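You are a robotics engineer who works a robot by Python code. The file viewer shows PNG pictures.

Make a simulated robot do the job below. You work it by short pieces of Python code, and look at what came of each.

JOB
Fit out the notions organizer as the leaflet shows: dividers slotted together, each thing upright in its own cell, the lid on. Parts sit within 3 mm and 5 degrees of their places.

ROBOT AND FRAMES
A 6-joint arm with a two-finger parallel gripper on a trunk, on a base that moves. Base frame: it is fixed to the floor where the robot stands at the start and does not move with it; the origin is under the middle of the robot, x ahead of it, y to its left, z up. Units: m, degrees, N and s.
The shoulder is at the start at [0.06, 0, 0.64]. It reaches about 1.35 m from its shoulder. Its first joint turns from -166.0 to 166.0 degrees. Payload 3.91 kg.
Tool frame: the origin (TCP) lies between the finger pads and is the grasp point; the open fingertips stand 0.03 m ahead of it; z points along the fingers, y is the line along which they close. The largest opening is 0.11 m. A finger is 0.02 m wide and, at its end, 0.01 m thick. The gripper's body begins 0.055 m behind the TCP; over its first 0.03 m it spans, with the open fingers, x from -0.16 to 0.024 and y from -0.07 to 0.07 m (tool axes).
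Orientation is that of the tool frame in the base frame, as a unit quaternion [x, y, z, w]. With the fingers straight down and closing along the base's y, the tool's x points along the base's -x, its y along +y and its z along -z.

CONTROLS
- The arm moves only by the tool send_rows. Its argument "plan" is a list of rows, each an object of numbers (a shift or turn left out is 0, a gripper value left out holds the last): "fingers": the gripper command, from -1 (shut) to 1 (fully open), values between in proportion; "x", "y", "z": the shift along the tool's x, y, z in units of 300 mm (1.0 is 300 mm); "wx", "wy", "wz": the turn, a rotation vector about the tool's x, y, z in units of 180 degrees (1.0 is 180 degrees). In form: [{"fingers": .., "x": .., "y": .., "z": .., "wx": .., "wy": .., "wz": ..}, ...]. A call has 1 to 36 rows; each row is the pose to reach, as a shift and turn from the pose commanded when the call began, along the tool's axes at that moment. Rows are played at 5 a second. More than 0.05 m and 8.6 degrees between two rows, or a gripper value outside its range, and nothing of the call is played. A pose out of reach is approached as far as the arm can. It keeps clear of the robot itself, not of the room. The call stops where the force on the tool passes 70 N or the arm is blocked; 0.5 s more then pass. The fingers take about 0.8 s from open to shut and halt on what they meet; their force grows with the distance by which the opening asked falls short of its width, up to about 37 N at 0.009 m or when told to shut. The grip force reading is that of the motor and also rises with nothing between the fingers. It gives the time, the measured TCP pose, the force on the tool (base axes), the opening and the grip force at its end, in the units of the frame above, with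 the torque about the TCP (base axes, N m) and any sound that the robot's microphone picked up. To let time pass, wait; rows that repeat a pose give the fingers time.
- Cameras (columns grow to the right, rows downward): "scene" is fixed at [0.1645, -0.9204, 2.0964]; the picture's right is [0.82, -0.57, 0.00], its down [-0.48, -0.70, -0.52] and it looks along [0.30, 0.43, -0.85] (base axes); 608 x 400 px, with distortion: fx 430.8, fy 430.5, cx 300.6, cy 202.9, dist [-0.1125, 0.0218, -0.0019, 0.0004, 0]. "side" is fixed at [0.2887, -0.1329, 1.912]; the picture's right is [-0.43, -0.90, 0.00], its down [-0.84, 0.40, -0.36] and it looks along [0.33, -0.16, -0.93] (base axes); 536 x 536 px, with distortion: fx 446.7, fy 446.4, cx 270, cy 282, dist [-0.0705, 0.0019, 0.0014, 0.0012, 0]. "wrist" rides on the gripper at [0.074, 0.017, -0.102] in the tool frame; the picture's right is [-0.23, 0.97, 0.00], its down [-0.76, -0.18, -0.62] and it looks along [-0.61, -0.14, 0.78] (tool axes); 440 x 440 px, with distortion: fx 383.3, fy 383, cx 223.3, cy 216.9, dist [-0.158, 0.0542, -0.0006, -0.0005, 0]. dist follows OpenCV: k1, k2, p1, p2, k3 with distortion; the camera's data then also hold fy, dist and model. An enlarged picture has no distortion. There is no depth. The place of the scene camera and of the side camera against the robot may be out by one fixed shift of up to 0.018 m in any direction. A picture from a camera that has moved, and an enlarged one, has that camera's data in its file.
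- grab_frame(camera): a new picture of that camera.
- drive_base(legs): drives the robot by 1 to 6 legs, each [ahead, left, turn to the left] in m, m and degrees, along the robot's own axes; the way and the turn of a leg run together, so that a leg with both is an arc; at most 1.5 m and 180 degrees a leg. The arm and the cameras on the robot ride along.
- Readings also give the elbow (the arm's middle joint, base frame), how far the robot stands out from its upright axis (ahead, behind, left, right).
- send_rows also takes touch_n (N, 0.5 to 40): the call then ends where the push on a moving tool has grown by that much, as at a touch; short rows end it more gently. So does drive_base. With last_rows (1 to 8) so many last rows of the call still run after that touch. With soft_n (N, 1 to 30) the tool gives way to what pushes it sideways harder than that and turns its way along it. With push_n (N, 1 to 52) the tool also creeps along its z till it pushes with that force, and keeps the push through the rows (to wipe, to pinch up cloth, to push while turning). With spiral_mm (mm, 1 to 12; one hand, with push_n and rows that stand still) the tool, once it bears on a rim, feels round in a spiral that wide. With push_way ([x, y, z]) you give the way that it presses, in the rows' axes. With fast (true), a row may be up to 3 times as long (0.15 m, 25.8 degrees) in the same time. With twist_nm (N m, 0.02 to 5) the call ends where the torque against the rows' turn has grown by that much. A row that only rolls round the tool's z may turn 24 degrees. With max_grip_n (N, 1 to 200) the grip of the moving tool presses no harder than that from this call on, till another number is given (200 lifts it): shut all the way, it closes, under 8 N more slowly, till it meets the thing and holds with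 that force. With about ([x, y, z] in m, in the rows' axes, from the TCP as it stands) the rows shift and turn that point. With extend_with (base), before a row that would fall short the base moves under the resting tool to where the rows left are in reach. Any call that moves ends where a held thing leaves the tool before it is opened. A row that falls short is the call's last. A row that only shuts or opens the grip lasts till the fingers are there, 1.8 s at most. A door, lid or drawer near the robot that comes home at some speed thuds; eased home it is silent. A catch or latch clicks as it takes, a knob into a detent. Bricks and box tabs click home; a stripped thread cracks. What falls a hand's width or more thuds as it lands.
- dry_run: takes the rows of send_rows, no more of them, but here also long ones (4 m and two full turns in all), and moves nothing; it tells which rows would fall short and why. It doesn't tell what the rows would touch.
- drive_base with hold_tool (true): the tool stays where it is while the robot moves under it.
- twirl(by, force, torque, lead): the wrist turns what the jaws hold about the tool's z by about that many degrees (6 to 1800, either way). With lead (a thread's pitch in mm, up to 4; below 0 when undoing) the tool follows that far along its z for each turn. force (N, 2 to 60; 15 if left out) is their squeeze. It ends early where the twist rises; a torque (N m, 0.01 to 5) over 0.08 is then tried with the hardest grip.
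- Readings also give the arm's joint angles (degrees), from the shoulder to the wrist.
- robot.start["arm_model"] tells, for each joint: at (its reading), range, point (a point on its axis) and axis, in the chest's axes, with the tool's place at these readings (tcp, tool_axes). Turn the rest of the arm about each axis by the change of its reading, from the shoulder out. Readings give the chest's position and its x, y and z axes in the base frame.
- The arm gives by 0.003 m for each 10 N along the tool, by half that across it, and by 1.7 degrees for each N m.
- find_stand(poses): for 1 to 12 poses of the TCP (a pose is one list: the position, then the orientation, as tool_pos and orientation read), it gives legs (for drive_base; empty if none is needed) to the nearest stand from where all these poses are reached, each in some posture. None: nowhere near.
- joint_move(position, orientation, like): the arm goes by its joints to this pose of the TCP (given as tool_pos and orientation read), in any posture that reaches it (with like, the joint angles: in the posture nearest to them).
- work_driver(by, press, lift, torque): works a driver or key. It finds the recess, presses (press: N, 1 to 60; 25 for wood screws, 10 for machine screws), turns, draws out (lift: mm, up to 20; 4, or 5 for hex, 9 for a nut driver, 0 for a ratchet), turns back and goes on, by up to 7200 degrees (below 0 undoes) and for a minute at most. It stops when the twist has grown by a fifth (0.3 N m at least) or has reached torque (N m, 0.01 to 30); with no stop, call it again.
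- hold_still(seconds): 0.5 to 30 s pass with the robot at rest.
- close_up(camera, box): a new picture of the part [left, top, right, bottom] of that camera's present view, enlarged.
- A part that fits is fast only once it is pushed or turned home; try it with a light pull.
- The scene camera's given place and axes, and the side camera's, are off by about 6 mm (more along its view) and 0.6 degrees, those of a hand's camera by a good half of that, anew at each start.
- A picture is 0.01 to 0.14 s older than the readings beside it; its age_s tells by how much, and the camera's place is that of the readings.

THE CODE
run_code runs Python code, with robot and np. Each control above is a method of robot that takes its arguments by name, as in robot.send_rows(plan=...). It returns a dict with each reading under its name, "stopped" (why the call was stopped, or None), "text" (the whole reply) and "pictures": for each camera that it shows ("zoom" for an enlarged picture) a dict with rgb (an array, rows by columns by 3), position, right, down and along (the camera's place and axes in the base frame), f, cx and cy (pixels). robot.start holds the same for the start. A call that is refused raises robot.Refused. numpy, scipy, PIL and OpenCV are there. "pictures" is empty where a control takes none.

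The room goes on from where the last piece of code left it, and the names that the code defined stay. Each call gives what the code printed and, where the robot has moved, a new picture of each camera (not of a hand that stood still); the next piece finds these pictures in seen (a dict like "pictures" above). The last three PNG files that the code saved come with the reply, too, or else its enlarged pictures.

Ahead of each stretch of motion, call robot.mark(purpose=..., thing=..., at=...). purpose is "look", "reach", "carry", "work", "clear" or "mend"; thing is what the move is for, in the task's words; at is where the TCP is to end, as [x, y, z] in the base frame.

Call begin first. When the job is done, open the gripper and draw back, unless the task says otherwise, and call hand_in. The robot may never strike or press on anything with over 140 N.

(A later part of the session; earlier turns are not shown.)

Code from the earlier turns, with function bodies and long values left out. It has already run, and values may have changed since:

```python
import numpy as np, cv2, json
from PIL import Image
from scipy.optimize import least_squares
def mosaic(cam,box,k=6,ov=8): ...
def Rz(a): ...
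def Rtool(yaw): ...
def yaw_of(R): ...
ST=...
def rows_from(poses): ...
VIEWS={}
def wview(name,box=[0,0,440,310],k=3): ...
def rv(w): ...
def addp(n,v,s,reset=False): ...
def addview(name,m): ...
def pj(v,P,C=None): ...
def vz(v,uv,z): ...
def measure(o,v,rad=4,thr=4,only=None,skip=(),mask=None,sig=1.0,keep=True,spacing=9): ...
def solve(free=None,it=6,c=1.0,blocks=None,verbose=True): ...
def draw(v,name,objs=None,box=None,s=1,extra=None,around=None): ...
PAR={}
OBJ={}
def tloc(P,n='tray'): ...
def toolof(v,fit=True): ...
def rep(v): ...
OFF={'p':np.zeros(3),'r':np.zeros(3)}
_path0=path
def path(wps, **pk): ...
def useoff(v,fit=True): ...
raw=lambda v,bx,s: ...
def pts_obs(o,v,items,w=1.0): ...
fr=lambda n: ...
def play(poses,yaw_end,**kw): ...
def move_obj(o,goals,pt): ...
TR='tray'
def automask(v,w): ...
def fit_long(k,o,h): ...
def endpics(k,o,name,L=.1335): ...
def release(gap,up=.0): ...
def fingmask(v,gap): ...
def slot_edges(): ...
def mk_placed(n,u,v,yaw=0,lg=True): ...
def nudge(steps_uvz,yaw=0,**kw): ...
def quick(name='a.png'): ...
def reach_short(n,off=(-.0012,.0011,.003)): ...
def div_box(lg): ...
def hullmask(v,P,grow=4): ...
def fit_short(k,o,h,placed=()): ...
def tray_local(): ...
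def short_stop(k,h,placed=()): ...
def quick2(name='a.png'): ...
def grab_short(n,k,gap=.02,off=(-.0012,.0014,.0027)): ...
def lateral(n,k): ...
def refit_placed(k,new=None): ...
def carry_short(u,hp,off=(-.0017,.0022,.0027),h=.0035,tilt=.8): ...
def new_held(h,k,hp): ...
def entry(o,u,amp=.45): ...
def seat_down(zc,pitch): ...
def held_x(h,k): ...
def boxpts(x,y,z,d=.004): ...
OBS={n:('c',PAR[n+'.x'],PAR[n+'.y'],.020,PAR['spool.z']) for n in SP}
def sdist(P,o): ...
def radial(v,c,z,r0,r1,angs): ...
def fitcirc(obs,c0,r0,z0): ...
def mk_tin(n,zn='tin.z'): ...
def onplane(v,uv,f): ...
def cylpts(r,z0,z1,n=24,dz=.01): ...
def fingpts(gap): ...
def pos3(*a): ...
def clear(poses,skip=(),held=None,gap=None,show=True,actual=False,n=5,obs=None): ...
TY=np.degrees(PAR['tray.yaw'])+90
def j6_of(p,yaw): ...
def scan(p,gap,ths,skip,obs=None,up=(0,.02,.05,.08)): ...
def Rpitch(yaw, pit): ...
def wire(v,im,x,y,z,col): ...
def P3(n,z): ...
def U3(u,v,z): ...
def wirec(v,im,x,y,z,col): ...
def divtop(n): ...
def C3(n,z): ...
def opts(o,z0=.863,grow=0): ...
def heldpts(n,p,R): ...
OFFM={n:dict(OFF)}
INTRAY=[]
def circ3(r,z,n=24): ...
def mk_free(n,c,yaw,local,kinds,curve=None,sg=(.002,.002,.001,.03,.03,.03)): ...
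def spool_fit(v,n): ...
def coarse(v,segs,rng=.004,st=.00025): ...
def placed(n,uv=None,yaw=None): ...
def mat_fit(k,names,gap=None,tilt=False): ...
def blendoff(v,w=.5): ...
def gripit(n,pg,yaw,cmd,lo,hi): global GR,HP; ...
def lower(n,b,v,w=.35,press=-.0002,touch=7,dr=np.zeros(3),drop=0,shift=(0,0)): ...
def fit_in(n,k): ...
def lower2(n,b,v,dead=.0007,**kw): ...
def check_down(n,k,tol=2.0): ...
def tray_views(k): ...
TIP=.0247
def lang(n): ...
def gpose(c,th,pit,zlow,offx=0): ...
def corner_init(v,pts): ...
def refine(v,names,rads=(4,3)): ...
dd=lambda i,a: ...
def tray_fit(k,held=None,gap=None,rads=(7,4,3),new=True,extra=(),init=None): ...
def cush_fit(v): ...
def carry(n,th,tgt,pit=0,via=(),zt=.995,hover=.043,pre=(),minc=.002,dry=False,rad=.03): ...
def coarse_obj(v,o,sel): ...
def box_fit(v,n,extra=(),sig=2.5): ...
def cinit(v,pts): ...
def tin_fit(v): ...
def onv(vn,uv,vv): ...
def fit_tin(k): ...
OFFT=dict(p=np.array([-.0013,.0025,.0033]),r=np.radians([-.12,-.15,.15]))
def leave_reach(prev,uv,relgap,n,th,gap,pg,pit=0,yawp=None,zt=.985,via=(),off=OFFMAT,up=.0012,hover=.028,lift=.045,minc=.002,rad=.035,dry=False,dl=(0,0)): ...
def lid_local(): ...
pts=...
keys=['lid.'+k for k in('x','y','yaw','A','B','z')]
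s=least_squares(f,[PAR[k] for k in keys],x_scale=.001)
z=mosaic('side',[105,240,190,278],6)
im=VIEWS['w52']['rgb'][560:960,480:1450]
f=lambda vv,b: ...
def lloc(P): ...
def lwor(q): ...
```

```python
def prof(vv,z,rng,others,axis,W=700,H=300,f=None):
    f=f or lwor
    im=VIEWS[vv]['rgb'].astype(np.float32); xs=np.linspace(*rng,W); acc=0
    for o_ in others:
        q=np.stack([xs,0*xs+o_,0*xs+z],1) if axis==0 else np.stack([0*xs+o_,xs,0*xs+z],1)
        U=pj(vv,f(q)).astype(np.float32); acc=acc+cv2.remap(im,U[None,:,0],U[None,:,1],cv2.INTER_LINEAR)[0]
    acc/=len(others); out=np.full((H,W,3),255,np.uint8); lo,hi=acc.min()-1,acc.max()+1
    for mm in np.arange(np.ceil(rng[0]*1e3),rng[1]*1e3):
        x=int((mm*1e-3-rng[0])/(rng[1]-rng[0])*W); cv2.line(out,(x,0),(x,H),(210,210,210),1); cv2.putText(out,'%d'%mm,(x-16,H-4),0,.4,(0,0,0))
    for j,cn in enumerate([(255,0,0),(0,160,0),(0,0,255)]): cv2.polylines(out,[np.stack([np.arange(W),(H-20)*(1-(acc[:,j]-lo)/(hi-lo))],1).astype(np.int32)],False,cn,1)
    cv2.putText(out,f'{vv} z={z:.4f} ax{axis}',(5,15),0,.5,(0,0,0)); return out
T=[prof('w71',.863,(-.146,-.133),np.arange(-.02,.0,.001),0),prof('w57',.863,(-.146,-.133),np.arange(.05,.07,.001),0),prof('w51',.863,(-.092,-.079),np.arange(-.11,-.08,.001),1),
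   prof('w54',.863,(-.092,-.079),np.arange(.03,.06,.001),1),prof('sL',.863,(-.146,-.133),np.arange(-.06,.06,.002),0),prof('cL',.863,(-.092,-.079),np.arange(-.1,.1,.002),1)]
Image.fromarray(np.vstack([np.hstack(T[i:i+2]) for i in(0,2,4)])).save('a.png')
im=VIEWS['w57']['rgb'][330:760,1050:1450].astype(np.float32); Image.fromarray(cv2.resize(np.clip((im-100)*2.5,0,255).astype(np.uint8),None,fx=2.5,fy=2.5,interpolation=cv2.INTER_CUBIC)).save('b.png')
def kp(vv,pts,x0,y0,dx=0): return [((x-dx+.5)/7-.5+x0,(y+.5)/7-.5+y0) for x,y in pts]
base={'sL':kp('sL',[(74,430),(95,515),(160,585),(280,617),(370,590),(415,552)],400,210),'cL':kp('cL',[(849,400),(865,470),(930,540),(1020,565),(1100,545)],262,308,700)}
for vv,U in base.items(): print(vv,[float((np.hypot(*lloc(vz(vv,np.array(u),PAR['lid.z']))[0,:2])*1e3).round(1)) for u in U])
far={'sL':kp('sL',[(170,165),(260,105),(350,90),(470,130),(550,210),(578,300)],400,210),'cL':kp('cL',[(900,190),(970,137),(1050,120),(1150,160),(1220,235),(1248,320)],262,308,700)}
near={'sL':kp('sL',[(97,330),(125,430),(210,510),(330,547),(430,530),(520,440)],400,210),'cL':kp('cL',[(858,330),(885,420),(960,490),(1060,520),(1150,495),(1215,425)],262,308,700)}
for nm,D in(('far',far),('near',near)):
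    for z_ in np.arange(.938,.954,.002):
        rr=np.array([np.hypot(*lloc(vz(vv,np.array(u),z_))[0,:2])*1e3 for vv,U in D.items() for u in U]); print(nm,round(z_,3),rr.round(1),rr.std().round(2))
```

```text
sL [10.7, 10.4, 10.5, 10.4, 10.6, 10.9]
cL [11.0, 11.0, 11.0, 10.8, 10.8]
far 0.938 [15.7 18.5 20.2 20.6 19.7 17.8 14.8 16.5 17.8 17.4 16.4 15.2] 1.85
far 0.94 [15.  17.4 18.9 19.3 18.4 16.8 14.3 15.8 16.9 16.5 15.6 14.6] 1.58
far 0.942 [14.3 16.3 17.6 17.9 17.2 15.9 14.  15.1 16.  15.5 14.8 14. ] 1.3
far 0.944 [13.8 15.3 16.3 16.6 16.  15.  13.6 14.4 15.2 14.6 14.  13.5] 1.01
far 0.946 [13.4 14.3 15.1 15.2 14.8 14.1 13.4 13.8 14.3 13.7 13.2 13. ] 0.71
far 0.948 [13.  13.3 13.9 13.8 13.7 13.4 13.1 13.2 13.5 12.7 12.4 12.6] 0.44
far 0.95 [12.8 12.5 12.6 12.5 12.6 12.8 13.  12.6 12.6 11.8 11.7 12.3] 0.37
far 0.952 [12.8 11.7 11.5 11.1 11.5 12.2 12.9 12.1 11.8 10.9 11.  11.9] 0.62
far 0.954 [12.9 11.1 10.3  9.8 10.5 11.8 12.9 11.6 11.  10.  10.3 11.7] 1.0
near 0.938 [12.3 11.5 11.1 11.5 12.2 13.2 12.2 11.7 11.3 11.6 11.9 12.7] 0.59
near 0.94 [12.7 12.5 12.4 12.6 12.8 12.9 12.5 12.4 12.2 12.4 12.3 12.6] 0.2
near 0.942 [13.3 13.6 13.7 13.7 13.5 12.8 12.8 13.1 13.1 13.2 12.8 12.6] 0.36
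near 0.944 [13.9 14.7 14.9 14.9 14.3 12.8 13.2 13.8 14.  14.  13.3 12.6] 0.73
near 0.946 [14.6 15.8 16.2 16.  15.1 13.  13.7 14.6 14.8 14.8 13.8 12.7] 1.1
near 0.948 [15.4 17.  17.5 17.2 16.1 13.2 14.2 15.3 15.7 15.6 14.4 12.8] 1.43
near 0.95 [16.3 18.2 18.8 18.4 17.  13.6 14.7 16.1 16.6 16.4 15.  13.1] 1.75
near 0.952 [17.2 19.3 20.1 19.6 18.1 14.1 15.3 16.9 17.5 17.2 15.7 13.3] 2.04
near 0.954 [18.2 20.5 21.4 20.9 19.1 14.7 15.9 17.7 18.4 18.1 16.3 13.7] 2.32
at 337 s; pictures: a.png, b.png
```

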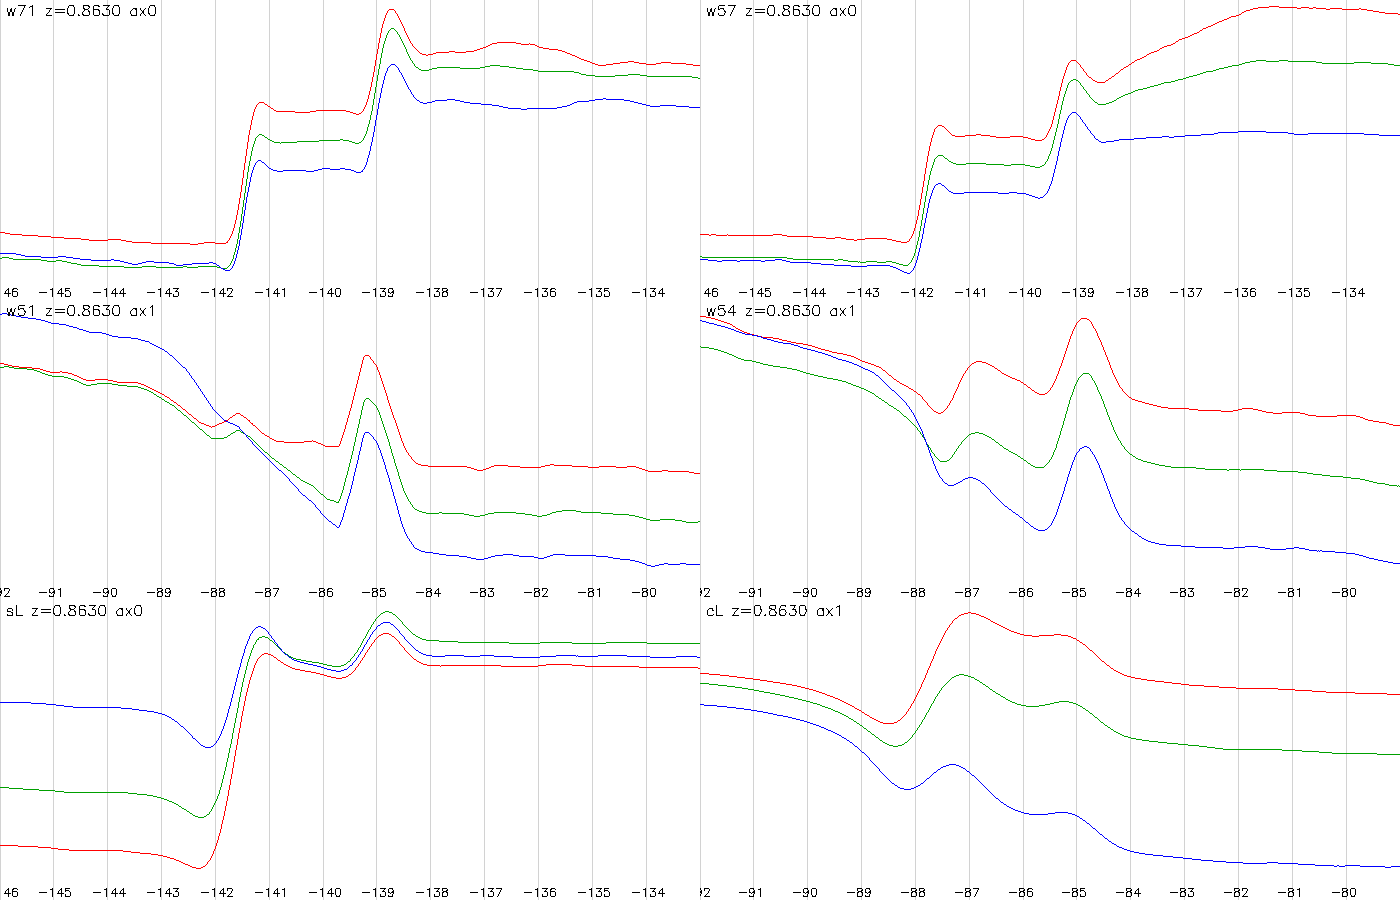

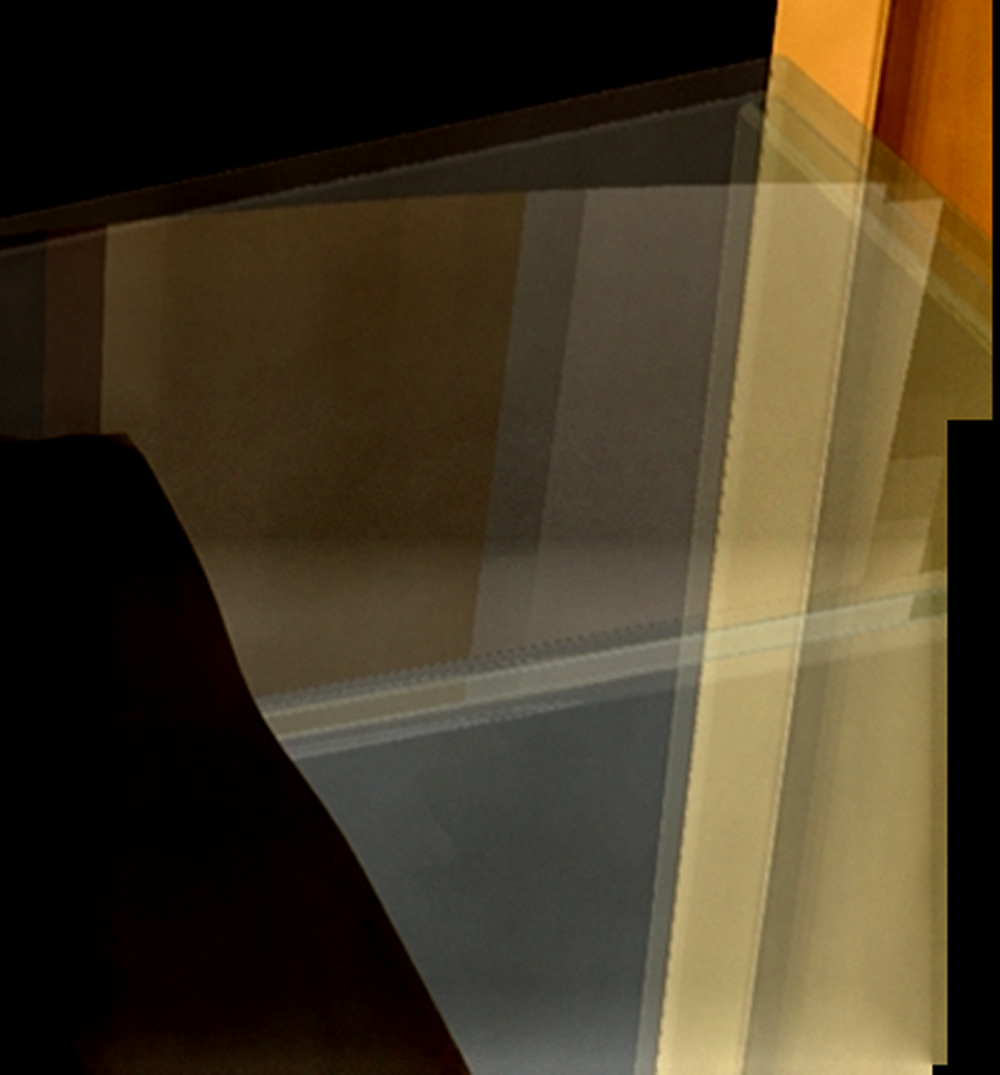

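```python
OBS['lid']=('b',PAR['lid.x'],PAR['lid.y'],PAR['lid.yaw'],PAR['lid.A'],PAR['lid.B'],PAR['lid.z']); OBS['knob']=('c',PAR['lid.x'],PAR['lid.y'],.0131,.952)
ZK=PAR['lid.z']+.003+TIP; pg=P3('lid',ZK); n='lid'; t1=-90
print(clear([(pg+[0,0,h],Rtool(TY+t1),.04) for h in(0,.03,.08)],actual=True,show=False)[:5])
placed('red',(12.4,-53.9))
robot.mark(purpose='clear',thing='red spool',at=[float(x) for x in ST['p']+OFF['p']+[0,0,.04]])
play(release(.0432,.0008),ST['yaw'])
OFF['p'],OFF['r']=np.array([-.0008,.0016,.0042]),np.radians([-.1,-.2,.25]); OFF['tilt']=np.zeros(3)
wps=[(ST['p']+OFF['p']+[0,0,.04],ST['yaw']+.25,None),(P3('lid',1.005),TY+t1,None),(pg+[0,0,.031],TY+t1,None)]
P=path(wps,rad=.03); print(len(P)); res=clear(P,skip=('red',)); assert res[0][1][0]>.003
robot.mark(purpose='reach',thing='lid',at=[float(x) for x in pg])
r=play(P,TY+t1)
m=wview('w78'); addview('w78',m); v='w78'
OBJ['knob']=dict(fn=lambda:np.concatenate([circ3(.0107,PAR['lid.z']),circ3(.0125,.940),circ3(.0127,.9495)])+[PAR['lid.x'],PAR['lid.y'],0],kinds=[0]*72,pars=[],curve=range(72))
draw(v,'a.png',objs=['knob','lid']); rep(v)
tray_views(78)
for k in INTRAY:
    if k not in('tin','cushion'): fit_in(k,78)
fit_tin(78); draw('s78','b.png',objs=[k for k in INTRAY if k!='cushion'],s=1.6)
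```

```text
[('lid', (0.0027000000000000357, 0)), ('knob', (0.006921484328359474, 0)), ('board', (0.03537094137428454, 0)), ('shelf', (0.05250230287803646, 2)), ('back wall', (0.07337094137428457, 0))]
t 337.6 pos [0.6461 0.0086 0.9387] yaw -156.57 tilt [0.09 0.14] cmd-meas mm [ 0.6 -1.8 -2.1] F [0.3, 0.0, 0.2] T [0.0, 0.02, 0.02] gap 0.0438 0.1 stop None
    joint angles: [-0.8, -0.7, 0.0, 104.6, 0.0, 76.0, 157.5] | joints allow a turn about the tool's z of: [10.0, -330.0]
20
clearance mm: [('knob', 12.4, 19), ('green', 12.9, 0), ('orange', 13.4, 0), ('chalk', 17.0, 0), ('blue', 20.4, 0)]
t 342.6 pos [ 0.644  -0.6932  0.9851] yaw -111.92 tilt [0.03 0.16] cmd-meas mm [ 0.5 -0.3 -3.2] F [0.4, 0.4, -0.4] T [0.01, 0.0, -0.02] gap 0.0438 0.1 stop None
    joint angles: [50.0, 32.4, 0.0, 53.9, 0.2, 93.6, 61.9] | joints allow a turn about the tool's z of: [110.0, -230.0]
w78 cam in tool [ 0.074   0.016  -0.1035] [-27.2846 -34.6532  98.7125]
w78 tool [ 0.6427 -0.6924  0.9866] yaw -111.87 tilt [-0.1   0.23] | act-cmd [-1.81  1.05  4.71] [ 0.13 -0.1  -0.07] | read-act [ 1.3 -0.8 -1.5] [-0.07 -0.13 -0.05] | fit [0. 0. 0. 0. 0. 0.]
blue at [61.81 -6.22] off [ 1.81 -0.22] z 916.94 
purple at [106.91  -6.  ] off [-1.09 -0.  ] z 916.94 
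green at [13.84 -6.17] off [ 1.84 -0.17] z 916.93 
yellow at [109.   -54.54] off [ 1.   -0.54] z 916.93 
orange at [ 60.64 -54.21] off [ 0.64 -0.21] z 916.92 
elastic at [108.54  48.97] off [0.54 0.97] z 912.74 yaw 89.89
needles at [12.74 48.75] off [0.74 0.75] z 912.71 yaw 89.85
beeswax at [60.04 47.04] off [ 0.04 -0.96] z 912.72 yaw 90.04
chalk at [-42.2 -54.3] off [-0.2 -0.3] z 912.77 yaw -0.34
pins at [-102.17  -53.93] off [-0.17  0.07] z 912.77 yaw 0.22
snaps at [-102.     -5.65] off [-0.    0.35] z 912.77 yaw -0.29
hooks at [-42.   -5.8] off [-0.   0.2] z 912.77 yaw -0.17
red at [ 12.67 -54.24] off [ 0.67 -0.24] z 916.95 
tin off [-0.1075 -0.1883] 0.1502290758677738
at 343 s; pictures: scene, wrist, side, a.png, b.png
```

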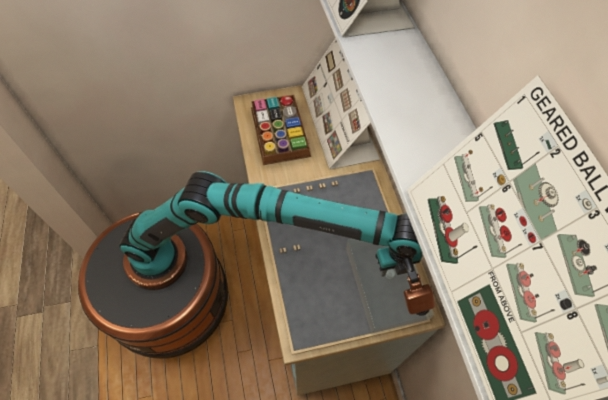

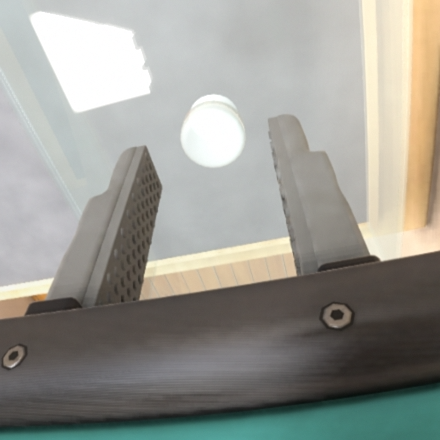

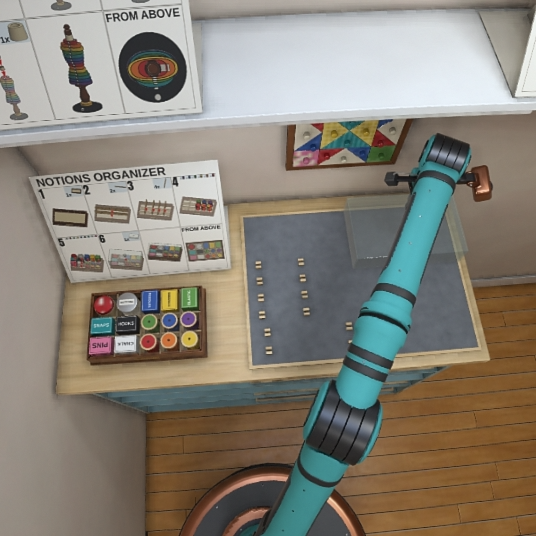

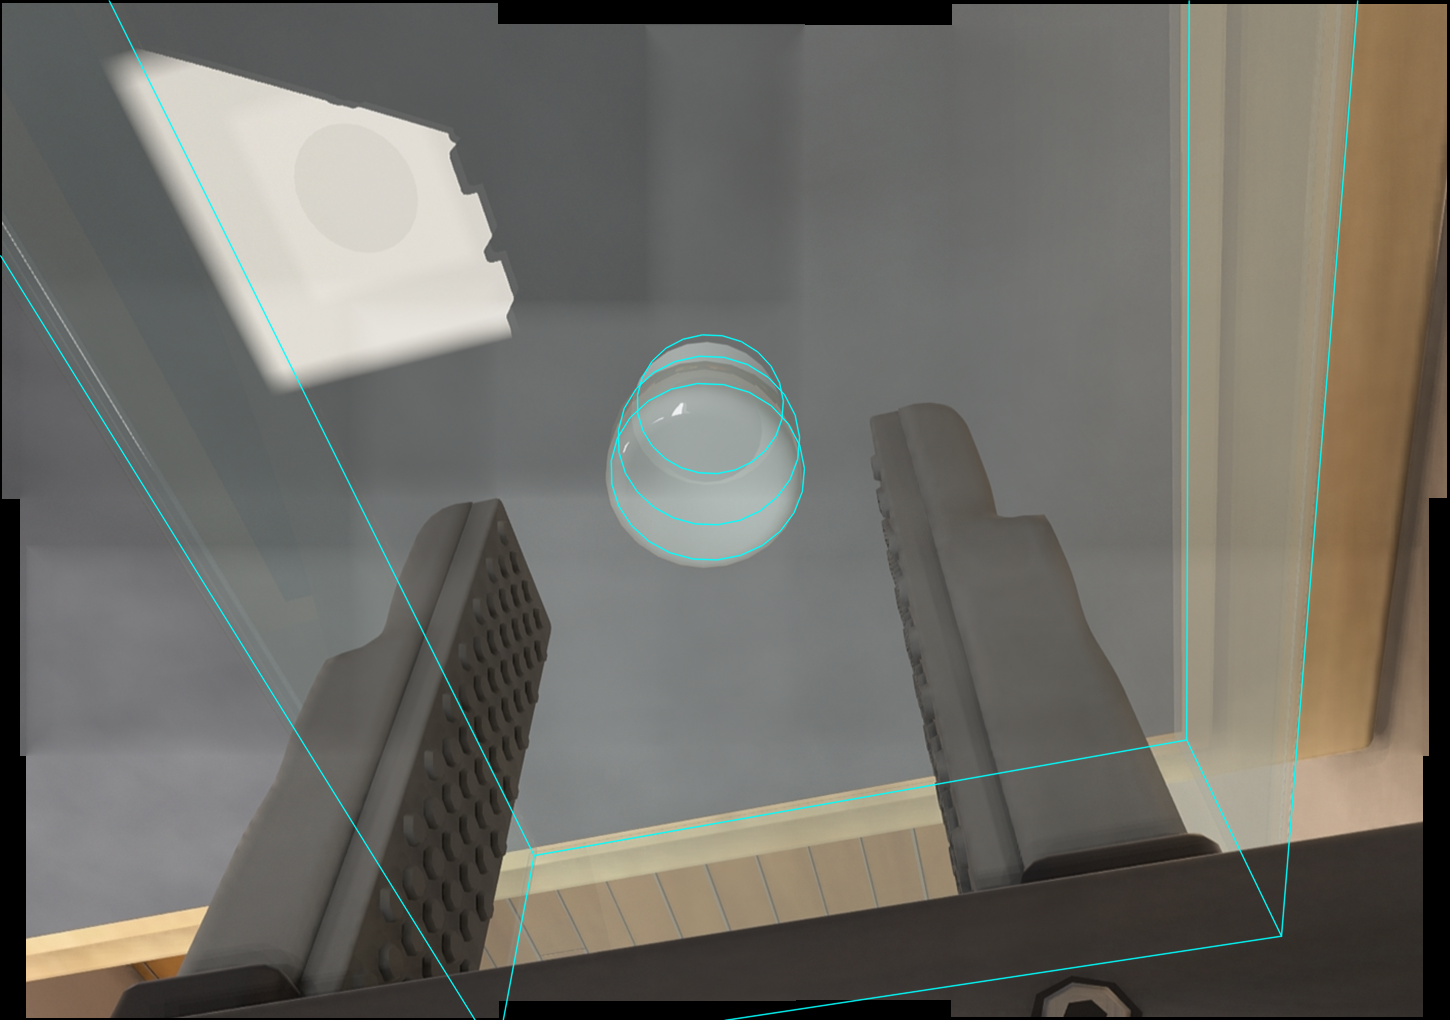

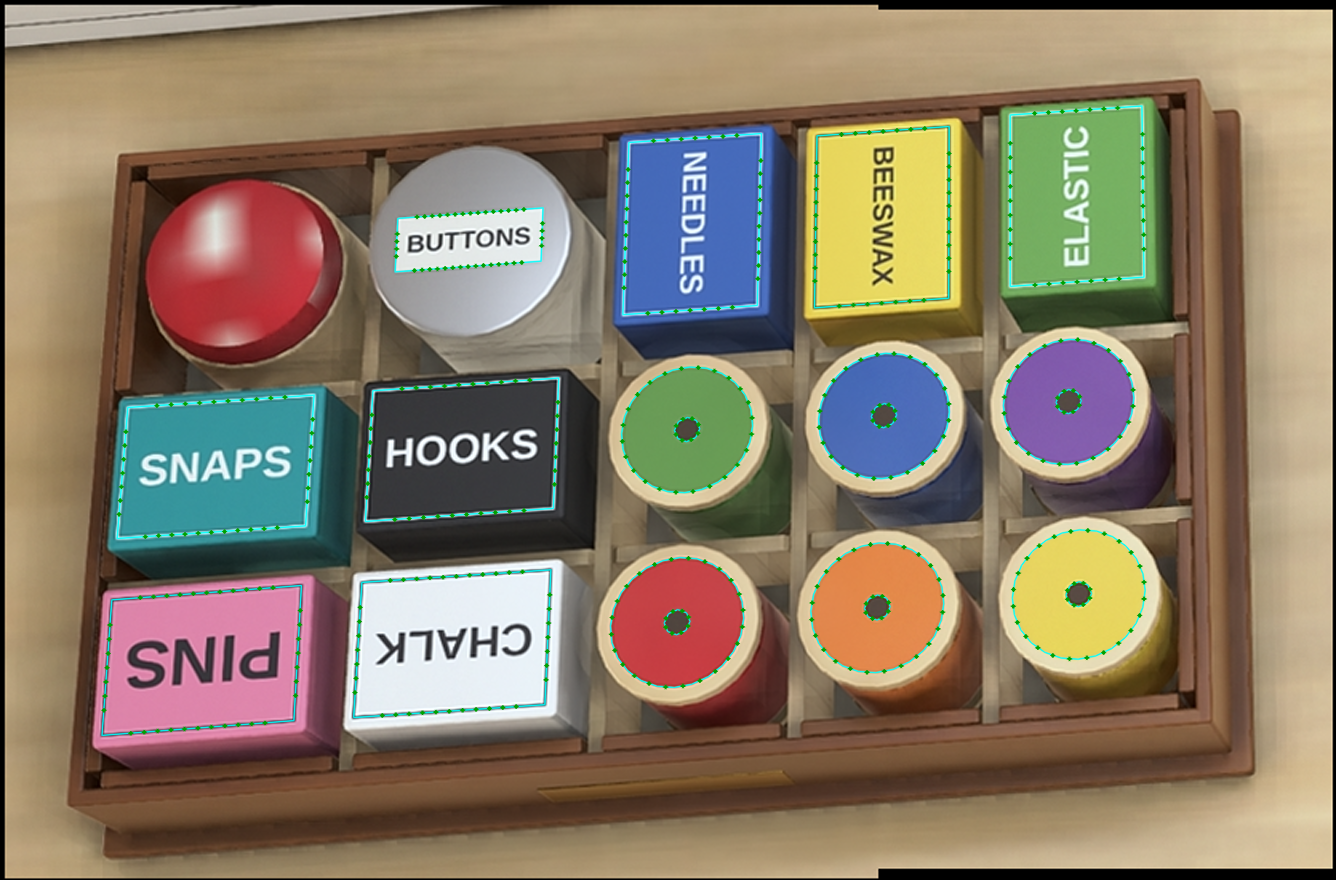

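```python
import inspect
print({k:OBS[k] for k in OBS})
print({k:round(PAR[k],5) for k in PAR if k.startswith('lid') or k.startswith('knob') or k.startswith('tray')})
draw('w78','a.png',objs=['knob','lid'])
```

```text
{'purple': ('c', np.float64(0.6554782830541458), np.float64(-0.0965510698312979), 0.0192, np.float64(0.9170332990207813)), 'blue': ('c', np.float64(0.6718396988444078), np.float64(-0.054524710870078555), 0.0192, np.float64(0.9170332990207813)), 'orange': ('c', np.float64(0.6276300777909085), np.float64(-0.035815294658039565), 0.0192, np.float64(0.9170332990207813)), 'yellow': ('c', np.float64(0.609562559218269), np.float64(-0.08067594602563855), 0.0192, np.float64(0.9170332990207813)), 'red': ('c', np.float64(0.6452165216465052), np.float64(0.008811262406642281), 0.0192, np.float64(0.9170332990207813)), 'green': ('c', np.float64(0.6895041859085385), np.float64(-0.009930086807526474), 0.0192, np.float64(0.9170332990207813)), 'snaps': ('b', np.float64(0.7325256599002101), np.float64(0.0976286777052511), np.float64(-1.9519595854504757), 0.0252, 0.0192, np.float64(0.9127211503575535)), 'pins': ('b', np.float64(0.6876808932757809), np.float64(0.11551319363963354), np.float64(-1.9430207035896534), 0.0252, 0.0192, np.float64(0.9127211503575535)), 'beeswax': ('b', np.float64(0.7220261698750285), np.float64(-0.0724390673191425), np.float64(-0.37528779343097274), 0.0252, 0.0192, np.float64(0.9127211503575535)), 'needles': ('b', np.float64(0.7409842638363362), np.float64(-0.02907444812074869), np.float64(-0.37872407423514315), 0.0252, 0.0192, np.float64(0.9127211503575535)), 'hooks': ('b', np.float64(0.7103559752901311), np.float64(0.04187734611845501), np.float64(-1.9498235321108583), 0.0252, 0.0192, np.float64(0.9127211503575535)), 'elastic': ('b', np.float64(0.7060110246486643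), np.float64(-0.11825613972030065), np.float64(-0.377962891060548), 0.0252, 0.0192, np.float64(0.9127211503575535)), 'chalk': ('b', np.float64(0.6653157163308909), np.float64(0.05987072952342756), np.float64(-1.9528243490430404), 0.0252, 0.0192, np.float64(0.9127211503575535)), 'tin': ('c', np.float64(0.7599494159066371), np.float64(0.021540205684211944), 0.0252, np.float64(0.9148776805715695)), 'cushion': ('c', np.float64(0.7821329711562279), np.float64(0.07718137638081354), 0.0252, np.float64(0.9118803248216297)), 'lid': ('b', np.float64(0.6436857561379015), np.float64(-0.6918955642591103), np.float64(-1.94500971938117), np.float64(0.14153423539668308), np.float64(0.08742338290884047), np.float64(0.9274197056241518)), 'knob': ('c', np.float64(0.6436857561379015), np.float64(-0.6918955642591103), 0.0131, 0.952), 'tray': ('b', np.float64(0.7003224253949496), np.float64(0.0006799084063897818), np.float64(-1.9468336397706767), 0.138, 0.084, np.float64(0.8985397773096793))}
{'tray.x': np.float64(0.70032), 'tray.y': np.float64(0.00068), 'tray.yaw': np.float64(-1.94683), 'lid.x': np.float64(0.64369), 'lid.y': np.float64(-0.6919), 'lid.yaw': np.float64(-1.94501), 'lid.A': np.float64(0.14153), 'lid.B': np.float64(0.08742), 'lid.z': np.float64(0.92742), 'lid.zb': 0.863}
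at 343 s; pictures: a.png
```

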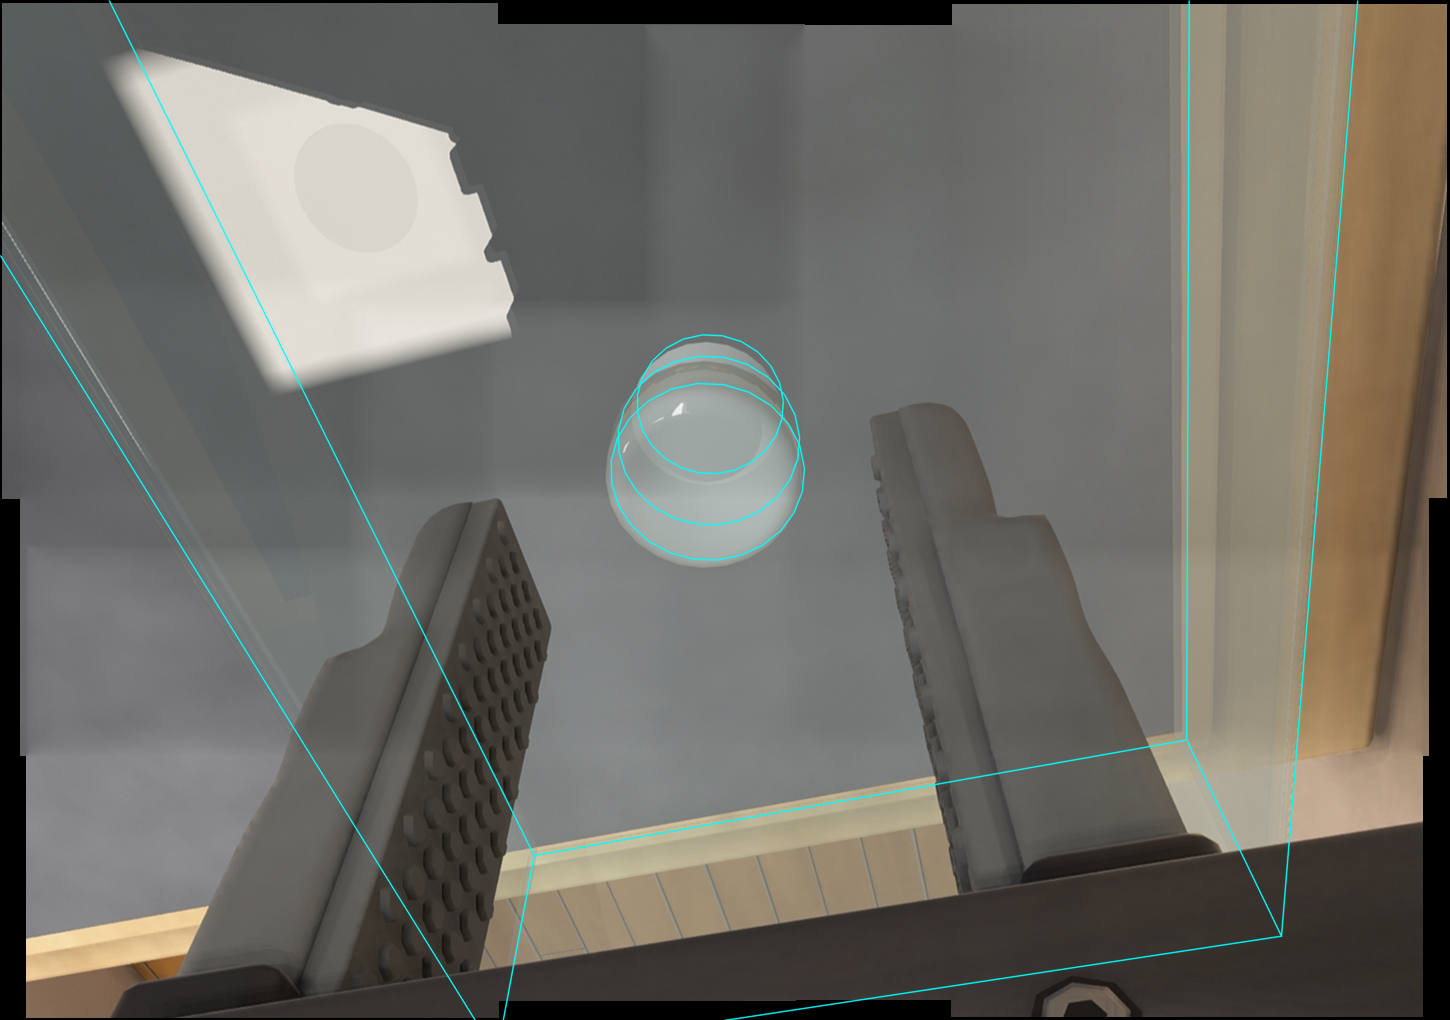

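```python
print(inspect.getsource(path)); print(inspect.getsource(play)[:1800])
v='w78'
fingmask(v,0.0438)
S=OBJ['knob']['fn']()
print(S.shape)
U=pj(v,S.mean(1)); print(np.c_[np.arange(len(U)),U.round(0)][::3])
```

```text
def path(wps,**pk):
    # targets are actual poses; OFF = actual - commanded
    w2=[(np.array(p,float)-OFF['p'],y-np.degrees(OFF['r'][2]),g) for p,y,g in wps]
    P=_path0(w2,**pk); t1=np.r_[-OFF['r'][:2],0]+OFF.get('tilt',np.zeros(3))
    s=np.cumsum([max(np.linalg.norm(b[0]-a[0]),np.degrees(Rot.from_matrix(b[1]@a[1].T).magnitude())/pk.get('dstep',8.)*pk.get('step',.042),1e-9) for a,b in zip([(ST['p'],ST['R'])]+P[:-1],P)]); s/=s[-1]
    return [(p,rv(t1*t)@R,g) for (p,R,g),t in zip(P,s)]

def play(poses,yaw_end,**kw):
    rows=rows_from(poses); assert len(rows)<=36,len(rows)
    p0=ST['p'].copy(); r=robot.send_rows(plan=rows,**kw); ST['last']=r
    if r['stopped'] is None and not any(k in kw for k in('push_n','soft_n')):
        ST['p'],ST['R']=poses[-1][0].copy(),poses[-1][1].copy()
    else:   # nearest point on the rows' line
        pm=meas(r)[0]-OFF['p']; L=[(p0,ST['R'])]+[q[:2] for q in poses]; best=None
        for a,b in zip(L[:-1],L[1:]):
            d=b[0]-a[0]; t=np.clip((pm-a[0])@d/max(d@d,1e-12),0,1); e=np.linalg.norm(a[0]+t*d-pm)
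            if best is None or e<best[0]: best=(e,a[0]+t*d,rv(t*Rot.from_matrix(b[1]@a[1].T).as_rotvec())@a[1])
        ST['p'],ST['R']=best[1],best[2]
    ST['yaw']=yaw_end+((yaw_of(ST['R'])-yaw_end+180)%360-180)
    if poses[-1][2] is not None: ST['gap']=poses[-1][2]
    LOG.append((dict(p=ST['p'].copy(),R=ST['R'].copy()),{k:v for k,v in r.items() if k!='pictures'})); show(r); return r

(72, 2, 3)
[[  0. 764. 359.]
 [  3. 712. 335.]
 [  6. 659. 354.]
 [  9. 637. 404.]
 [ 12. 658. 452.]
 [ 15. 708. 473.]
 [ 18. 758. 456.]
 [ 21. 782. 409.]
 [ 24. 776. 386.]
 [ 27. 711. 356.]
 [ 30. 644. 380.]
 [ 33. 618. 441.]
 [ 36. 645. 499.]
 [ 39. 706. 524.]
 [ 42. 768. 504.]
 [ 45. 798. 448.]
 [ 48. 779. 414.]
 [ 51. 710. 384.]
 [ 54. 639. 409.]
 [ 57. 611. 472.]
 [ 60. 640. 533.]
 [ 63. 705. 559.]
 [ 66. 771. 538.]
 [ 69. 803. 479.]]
at 343 s; pictures: none, as the robot has not moved
```

```python
only=[0,1,2,3,4,5,6]+list(range(31,35))+list(range(57,70))
PAR[v+'_0']=PAR[v+'_1']=0
for rad in (10,5,3):
    measure('knob',v,rad=rad,thr=2,only=only,spacing=4)
    solve(free=[v+'_0',v+'_1'],verbose=False)
rep(v)
draw(v,'a.png',objs=['knob'],box=[560,280,860,620],s=3)
p,R=toolof(v); print('tool - knob in tray axes mm',((tloc(p)-tloc(P3('lid',p[2])))*1e3).round(2))
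```

```text
w78 tool [ 0.6438 -0.6918  0.9866] yaw -111.87 tilt [-0.1   0.23] | act-cmd [-0.64  1.7   4.71] [ 0.13 -0.1  -0.07] | read-act [ 0.2 -1.4 -1.5] [-0.07 -0.13 -0.05] | fit [1.17 0.65 0.   0.   0.   0.  ]
tool - knob in tray axes mm [-0.15  0.11  0.  ]
at 343 s; pictures: a.png
```

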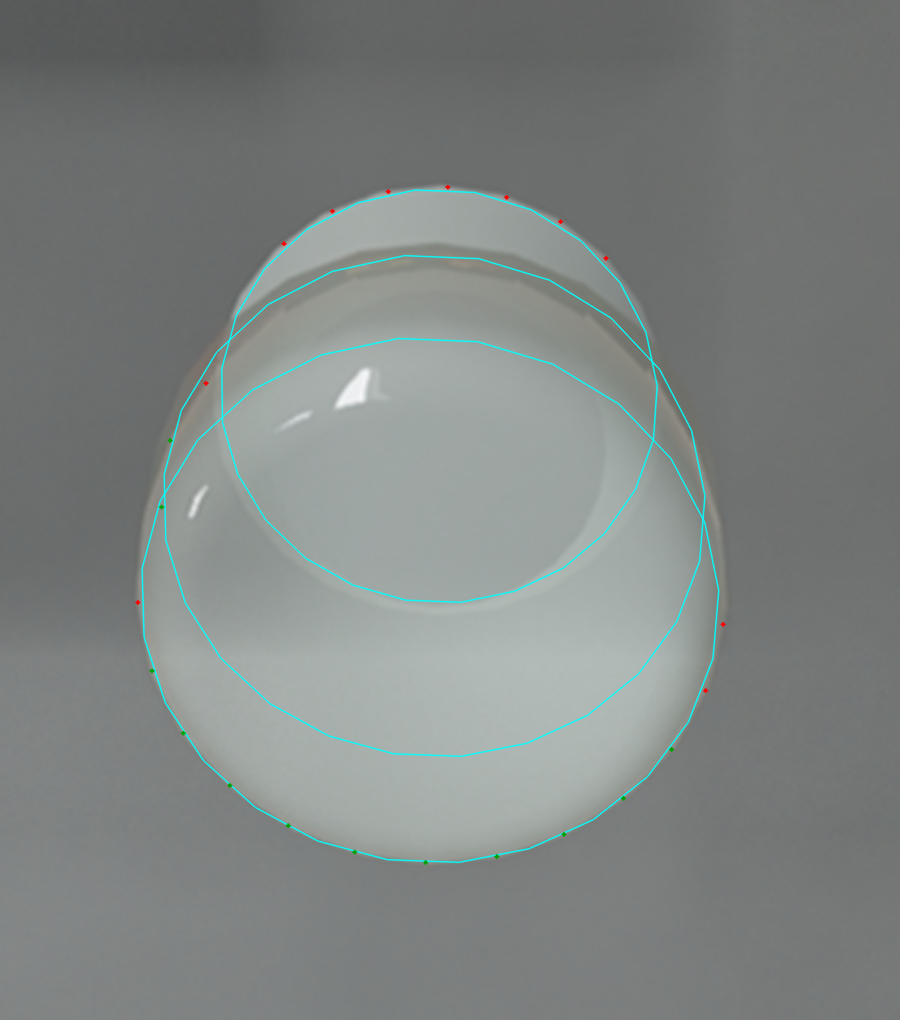

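```python
blendoff('w78',.6)
print(OFF)
P=path([(pg,TY+t1,None)],acc=.01); res=clear(P,skip=('knob',),n=3)
play(P,TY+t1)
r=play(release(0.0),ST['yaw'],max_grip_n=200)
GR=dict(p=ST['p']+OFF['p'],R=rv(OFF['r'])@ST['R']); HP=heldpts('lid',GR['p'],GR['R']); OFFM['lid']=dict(OFF)
print(r['text'])
```

```text
{'p': array([-0.0007,  0.0017,  0.0045]), 'r': array([ 0.0006, -0.0024,  0.001 ]), 'tilt': array([0., 0., 0.])}
clearance mm: [('lid', 2.6, 2), ('board', 34.6, 0), ('back wall', 72.6, 0)]
t 343.8 pos [ 0.644  -0.6903  0.9547] yaw -111.60 tilt [-0.03 -0.16] cmd-meas mm [ 0.4 -3.3 -4.1] F [0.3, 0.6, -0.1] T [0.01, -0.01, 0.0] gap 0.0438 0.1 stop None
    joint angles: [49.9, 31.8, 0.0, 58.1, 0.0, 89.7, 61.7] | joints allow a turn about the tool's z of: [110.0, -230.0]
t 344.3 pos [ 0.6438 -0.6903  0.9548] yaw -111.60 tilt [-0.19 -0.13] cmd-meas mm [ 0.6 -3.3 -4.2] F [-0.7, 1.6, 0.1] T [-0.05, -0.03, -0.01] gap 0.0249 36.8 stop None
    mean force: [-0.46, 0.38, -0.2] | joint angles: [49.9, 31.9, 0.0, 58.1, -0.1, 89.8, 61.7] | joints allow a turn about the tool's z of: [110.0, -230.0]
time_s: 344.3
tool_pos: [0.6438, -0.6903, 0.9548]
orientation: [0.827, 0.562, -0.002, 0.0]
contact_force: [-0.7, 1.6, 0.1]
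mean force: [-0.46, 0.38, -0.2]
ft_torque: [-0.05, -0.03, -0.01]
finger_gap: 0.0249
grasp_force: 36.8
joint angles: [49.9, 31.9, 0.0, 58.1, -0.1, 89.8, 61.7]
elbow: [0.288, -0.2689, 1.1167]
joints allow a turn about the tool's z of: [110.0, -230.0]
robot x, y, heading: [0.0021, -0.0015, -0.4]
stands out: [0.711, 0.305, 0.305, 0.859]
chest position: [0.0617, -0.0021, 0.6394]
chest axes: [[1.0, 0.0, -0.0039], [0.0, 1.0, 0.0035], [0.0039, -0.0035, 1.0]]
at 344 s; pictures: scene, wrist, side
```

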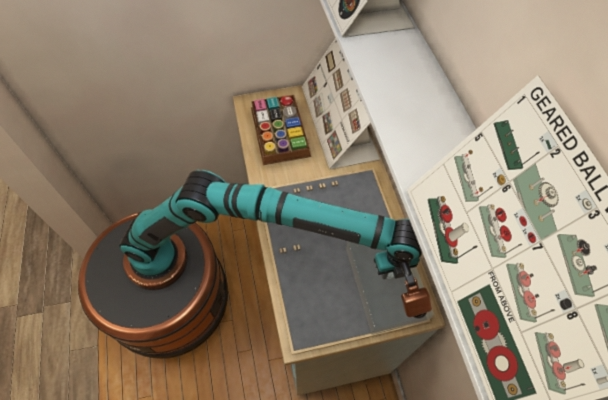

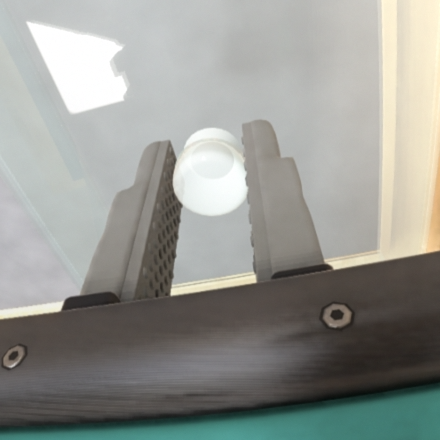

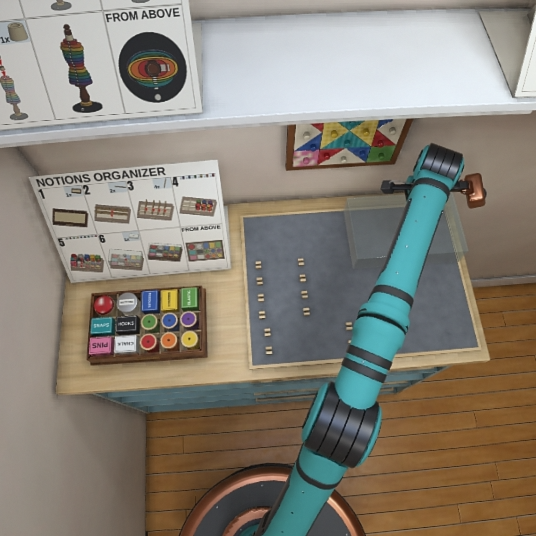

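```python
v='w79'; m=wview(v); addview(v,m); fingmask(v,0.0262)
only=[0,1,2,3,4,5,6]+list(range(58,68))
PAR[v+'_0']=.0012; PAR[v+'_1']=.0007
for rad in (14,6,3):
    measure('knob',v,rad=rad,thr=2,only=only,spacing=4)
    solve(free=[v+'_0',v+'_1'],verbose=False)
rep(v)
draw(v,'a.png',objs=['knob','lid'])
p,R=toolof(v); print('tool - knob in tray axes mm',((tloc(p)-tloc(P3('lid',p[2])))*1e3).round(2))
print(tloc(P3('lid',.9)))
```

```text
w79 cam in tool [ 0.0728  0.0187 -0.1018] [-27.4382 -34.3675  98.7877]
w79 tool [ 0.6439 -0.6913  0.9545] yaw -111.51 tilt [-0.04 -0.11] | act-cmd [-0.47  2.22  3.84] [-0.08 -0.1   0.09] | read-act [-0.1  1.   0.3] [-0.02  0.15 -0.09] | fit [-1.15  0.48  0.    0.    0.    0.  ]
tool - knob in tray axes mm [-0.6   0.01  0.  ]
[0.665  0.2017 0.9   ]
at 344 s; pictures: a.png
```

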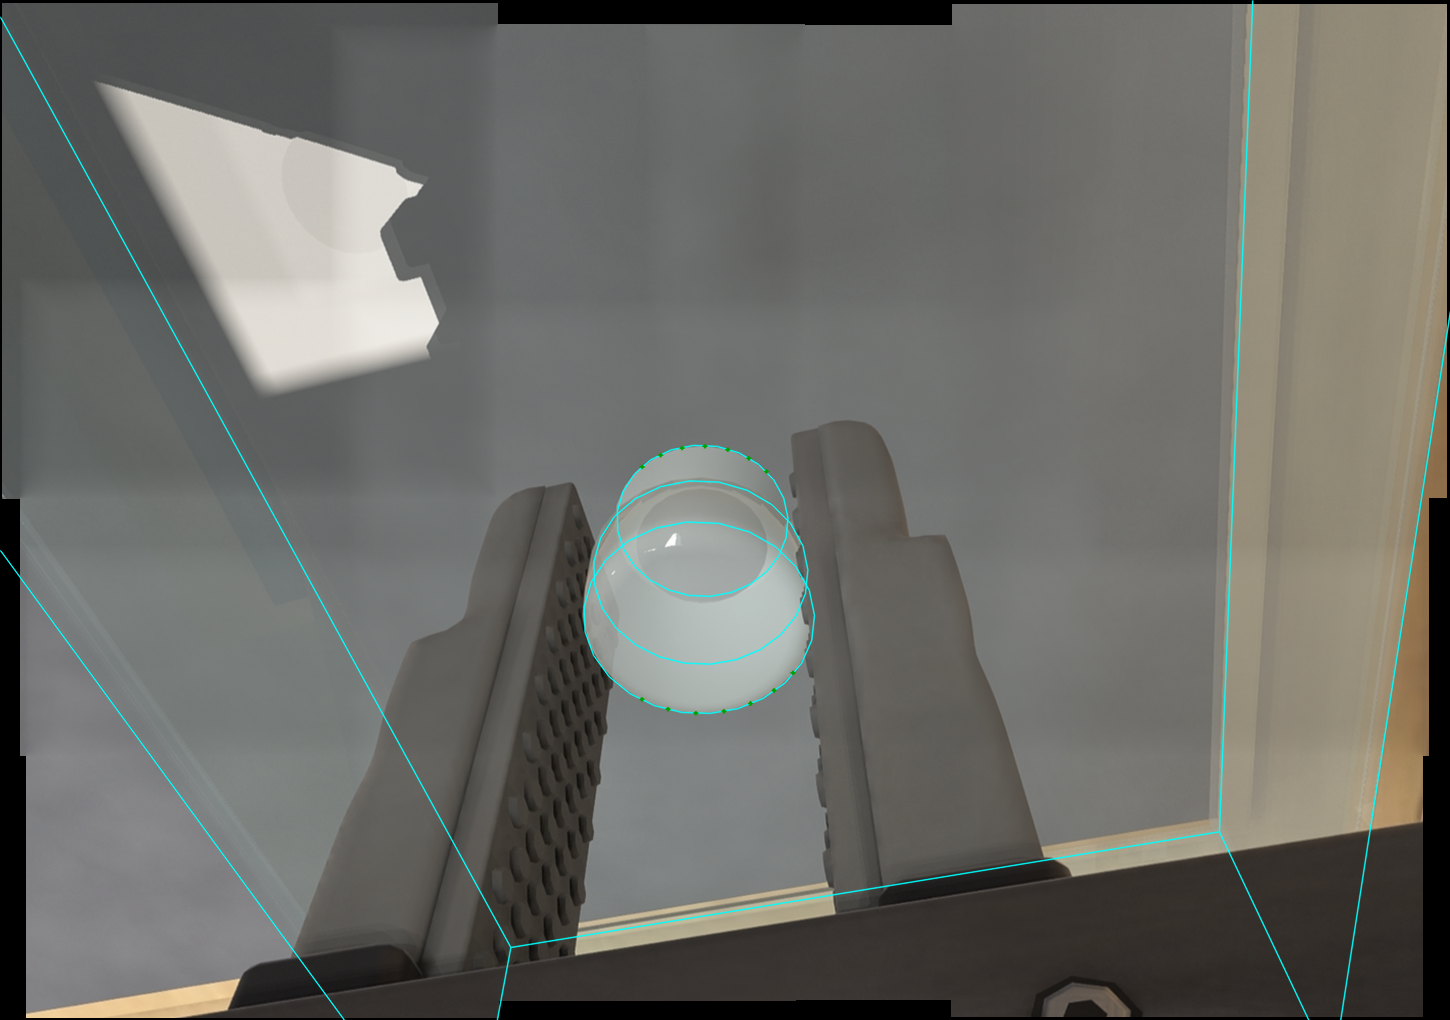

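```python
useoff('w79')
GR=dict(p=toolof('w79')[0],R=toolof('w79')[1]); HP=heldpts('lid',GR['p'],GR['R'])
LIDT=dict(c=GR['R'].T@(P3('lid',PAR['lid.z'])-GR['p']),R=GR['R'].T@Rz(np.degrees(PAR['lid.yaw'])))
print(LIDT['c'], np.degrees(PAR['lid.yaw'])-yaw_of(GR['R']))
th=-90+(np.degrees(PAR['tray.yaw'])-np.degrees(PAR['lid.yaw']))+(yaw_of(GR['R'])-(TY-90)); print(th,TY)
tgt=U3(-.6,0,GR['p'][2])
sv=dict(OFF); OFF['p'],OFF['r']=OFFT['p'].copy(),OFFT['r'].copy(); OFF['tilt']=np.zeros(3)
y0=ST['yaw']+np.degrees(OFF['r'][2]); p0=ST['p']+OFF['p']
wps=[(p0+[0,0,.05],y0,None),(U3(380,20,1.04),TY+th,None),(np.r_[tgt[:2],1.04],TY+th,None),(tgt+[0,0,.0355+.0065],TY+th,None)]
P=path(wps,rad=.03); print(len(P)); res=clear(P,skip=('lid','knob'),held=HP,n=8)
print(np.array([np.r_[tloc(p+OFF['p'])*1e3,yaw_of(R)] for p,R,g in P]).round(1))
print(robot.dry_run(plan=rows_from(P))['text'][:600])
OFF.update(sv)
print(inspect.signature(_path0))
```

```text
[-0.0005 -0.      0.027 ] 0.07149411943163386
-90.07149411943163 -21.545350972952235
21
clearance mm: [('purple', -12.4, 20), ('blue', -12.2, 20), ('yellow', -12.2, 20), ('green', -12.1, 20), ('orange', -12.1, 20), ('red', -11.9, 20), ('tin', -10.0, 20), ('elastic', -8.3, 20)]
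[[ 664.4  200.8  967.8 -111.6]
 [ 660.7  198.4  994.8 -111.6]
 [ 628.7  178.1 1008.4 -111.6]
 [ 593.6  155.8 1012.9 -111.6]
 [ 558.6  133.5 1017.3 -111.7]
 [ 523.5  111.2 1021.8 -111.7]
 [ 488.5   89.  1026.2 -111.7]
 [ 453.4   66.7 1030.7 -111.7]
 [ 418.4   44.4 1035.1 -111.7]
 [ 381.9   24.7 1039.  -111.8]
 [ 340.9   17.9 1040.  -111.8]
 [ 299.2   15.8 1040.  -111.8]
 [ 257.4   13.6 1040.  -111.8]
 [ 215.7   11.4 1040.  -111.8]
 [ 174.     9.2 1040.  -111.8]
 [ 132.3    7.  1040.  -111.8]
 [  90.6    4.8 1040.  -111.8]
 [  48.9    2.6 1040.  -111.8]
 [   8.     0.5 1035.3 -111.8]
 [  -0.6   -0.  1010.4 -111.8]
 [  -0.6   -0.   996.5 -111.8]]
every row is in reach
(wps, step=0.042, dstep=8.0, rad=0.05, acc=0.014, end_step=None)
at 344 s; pictures: scene, wrist, side
```

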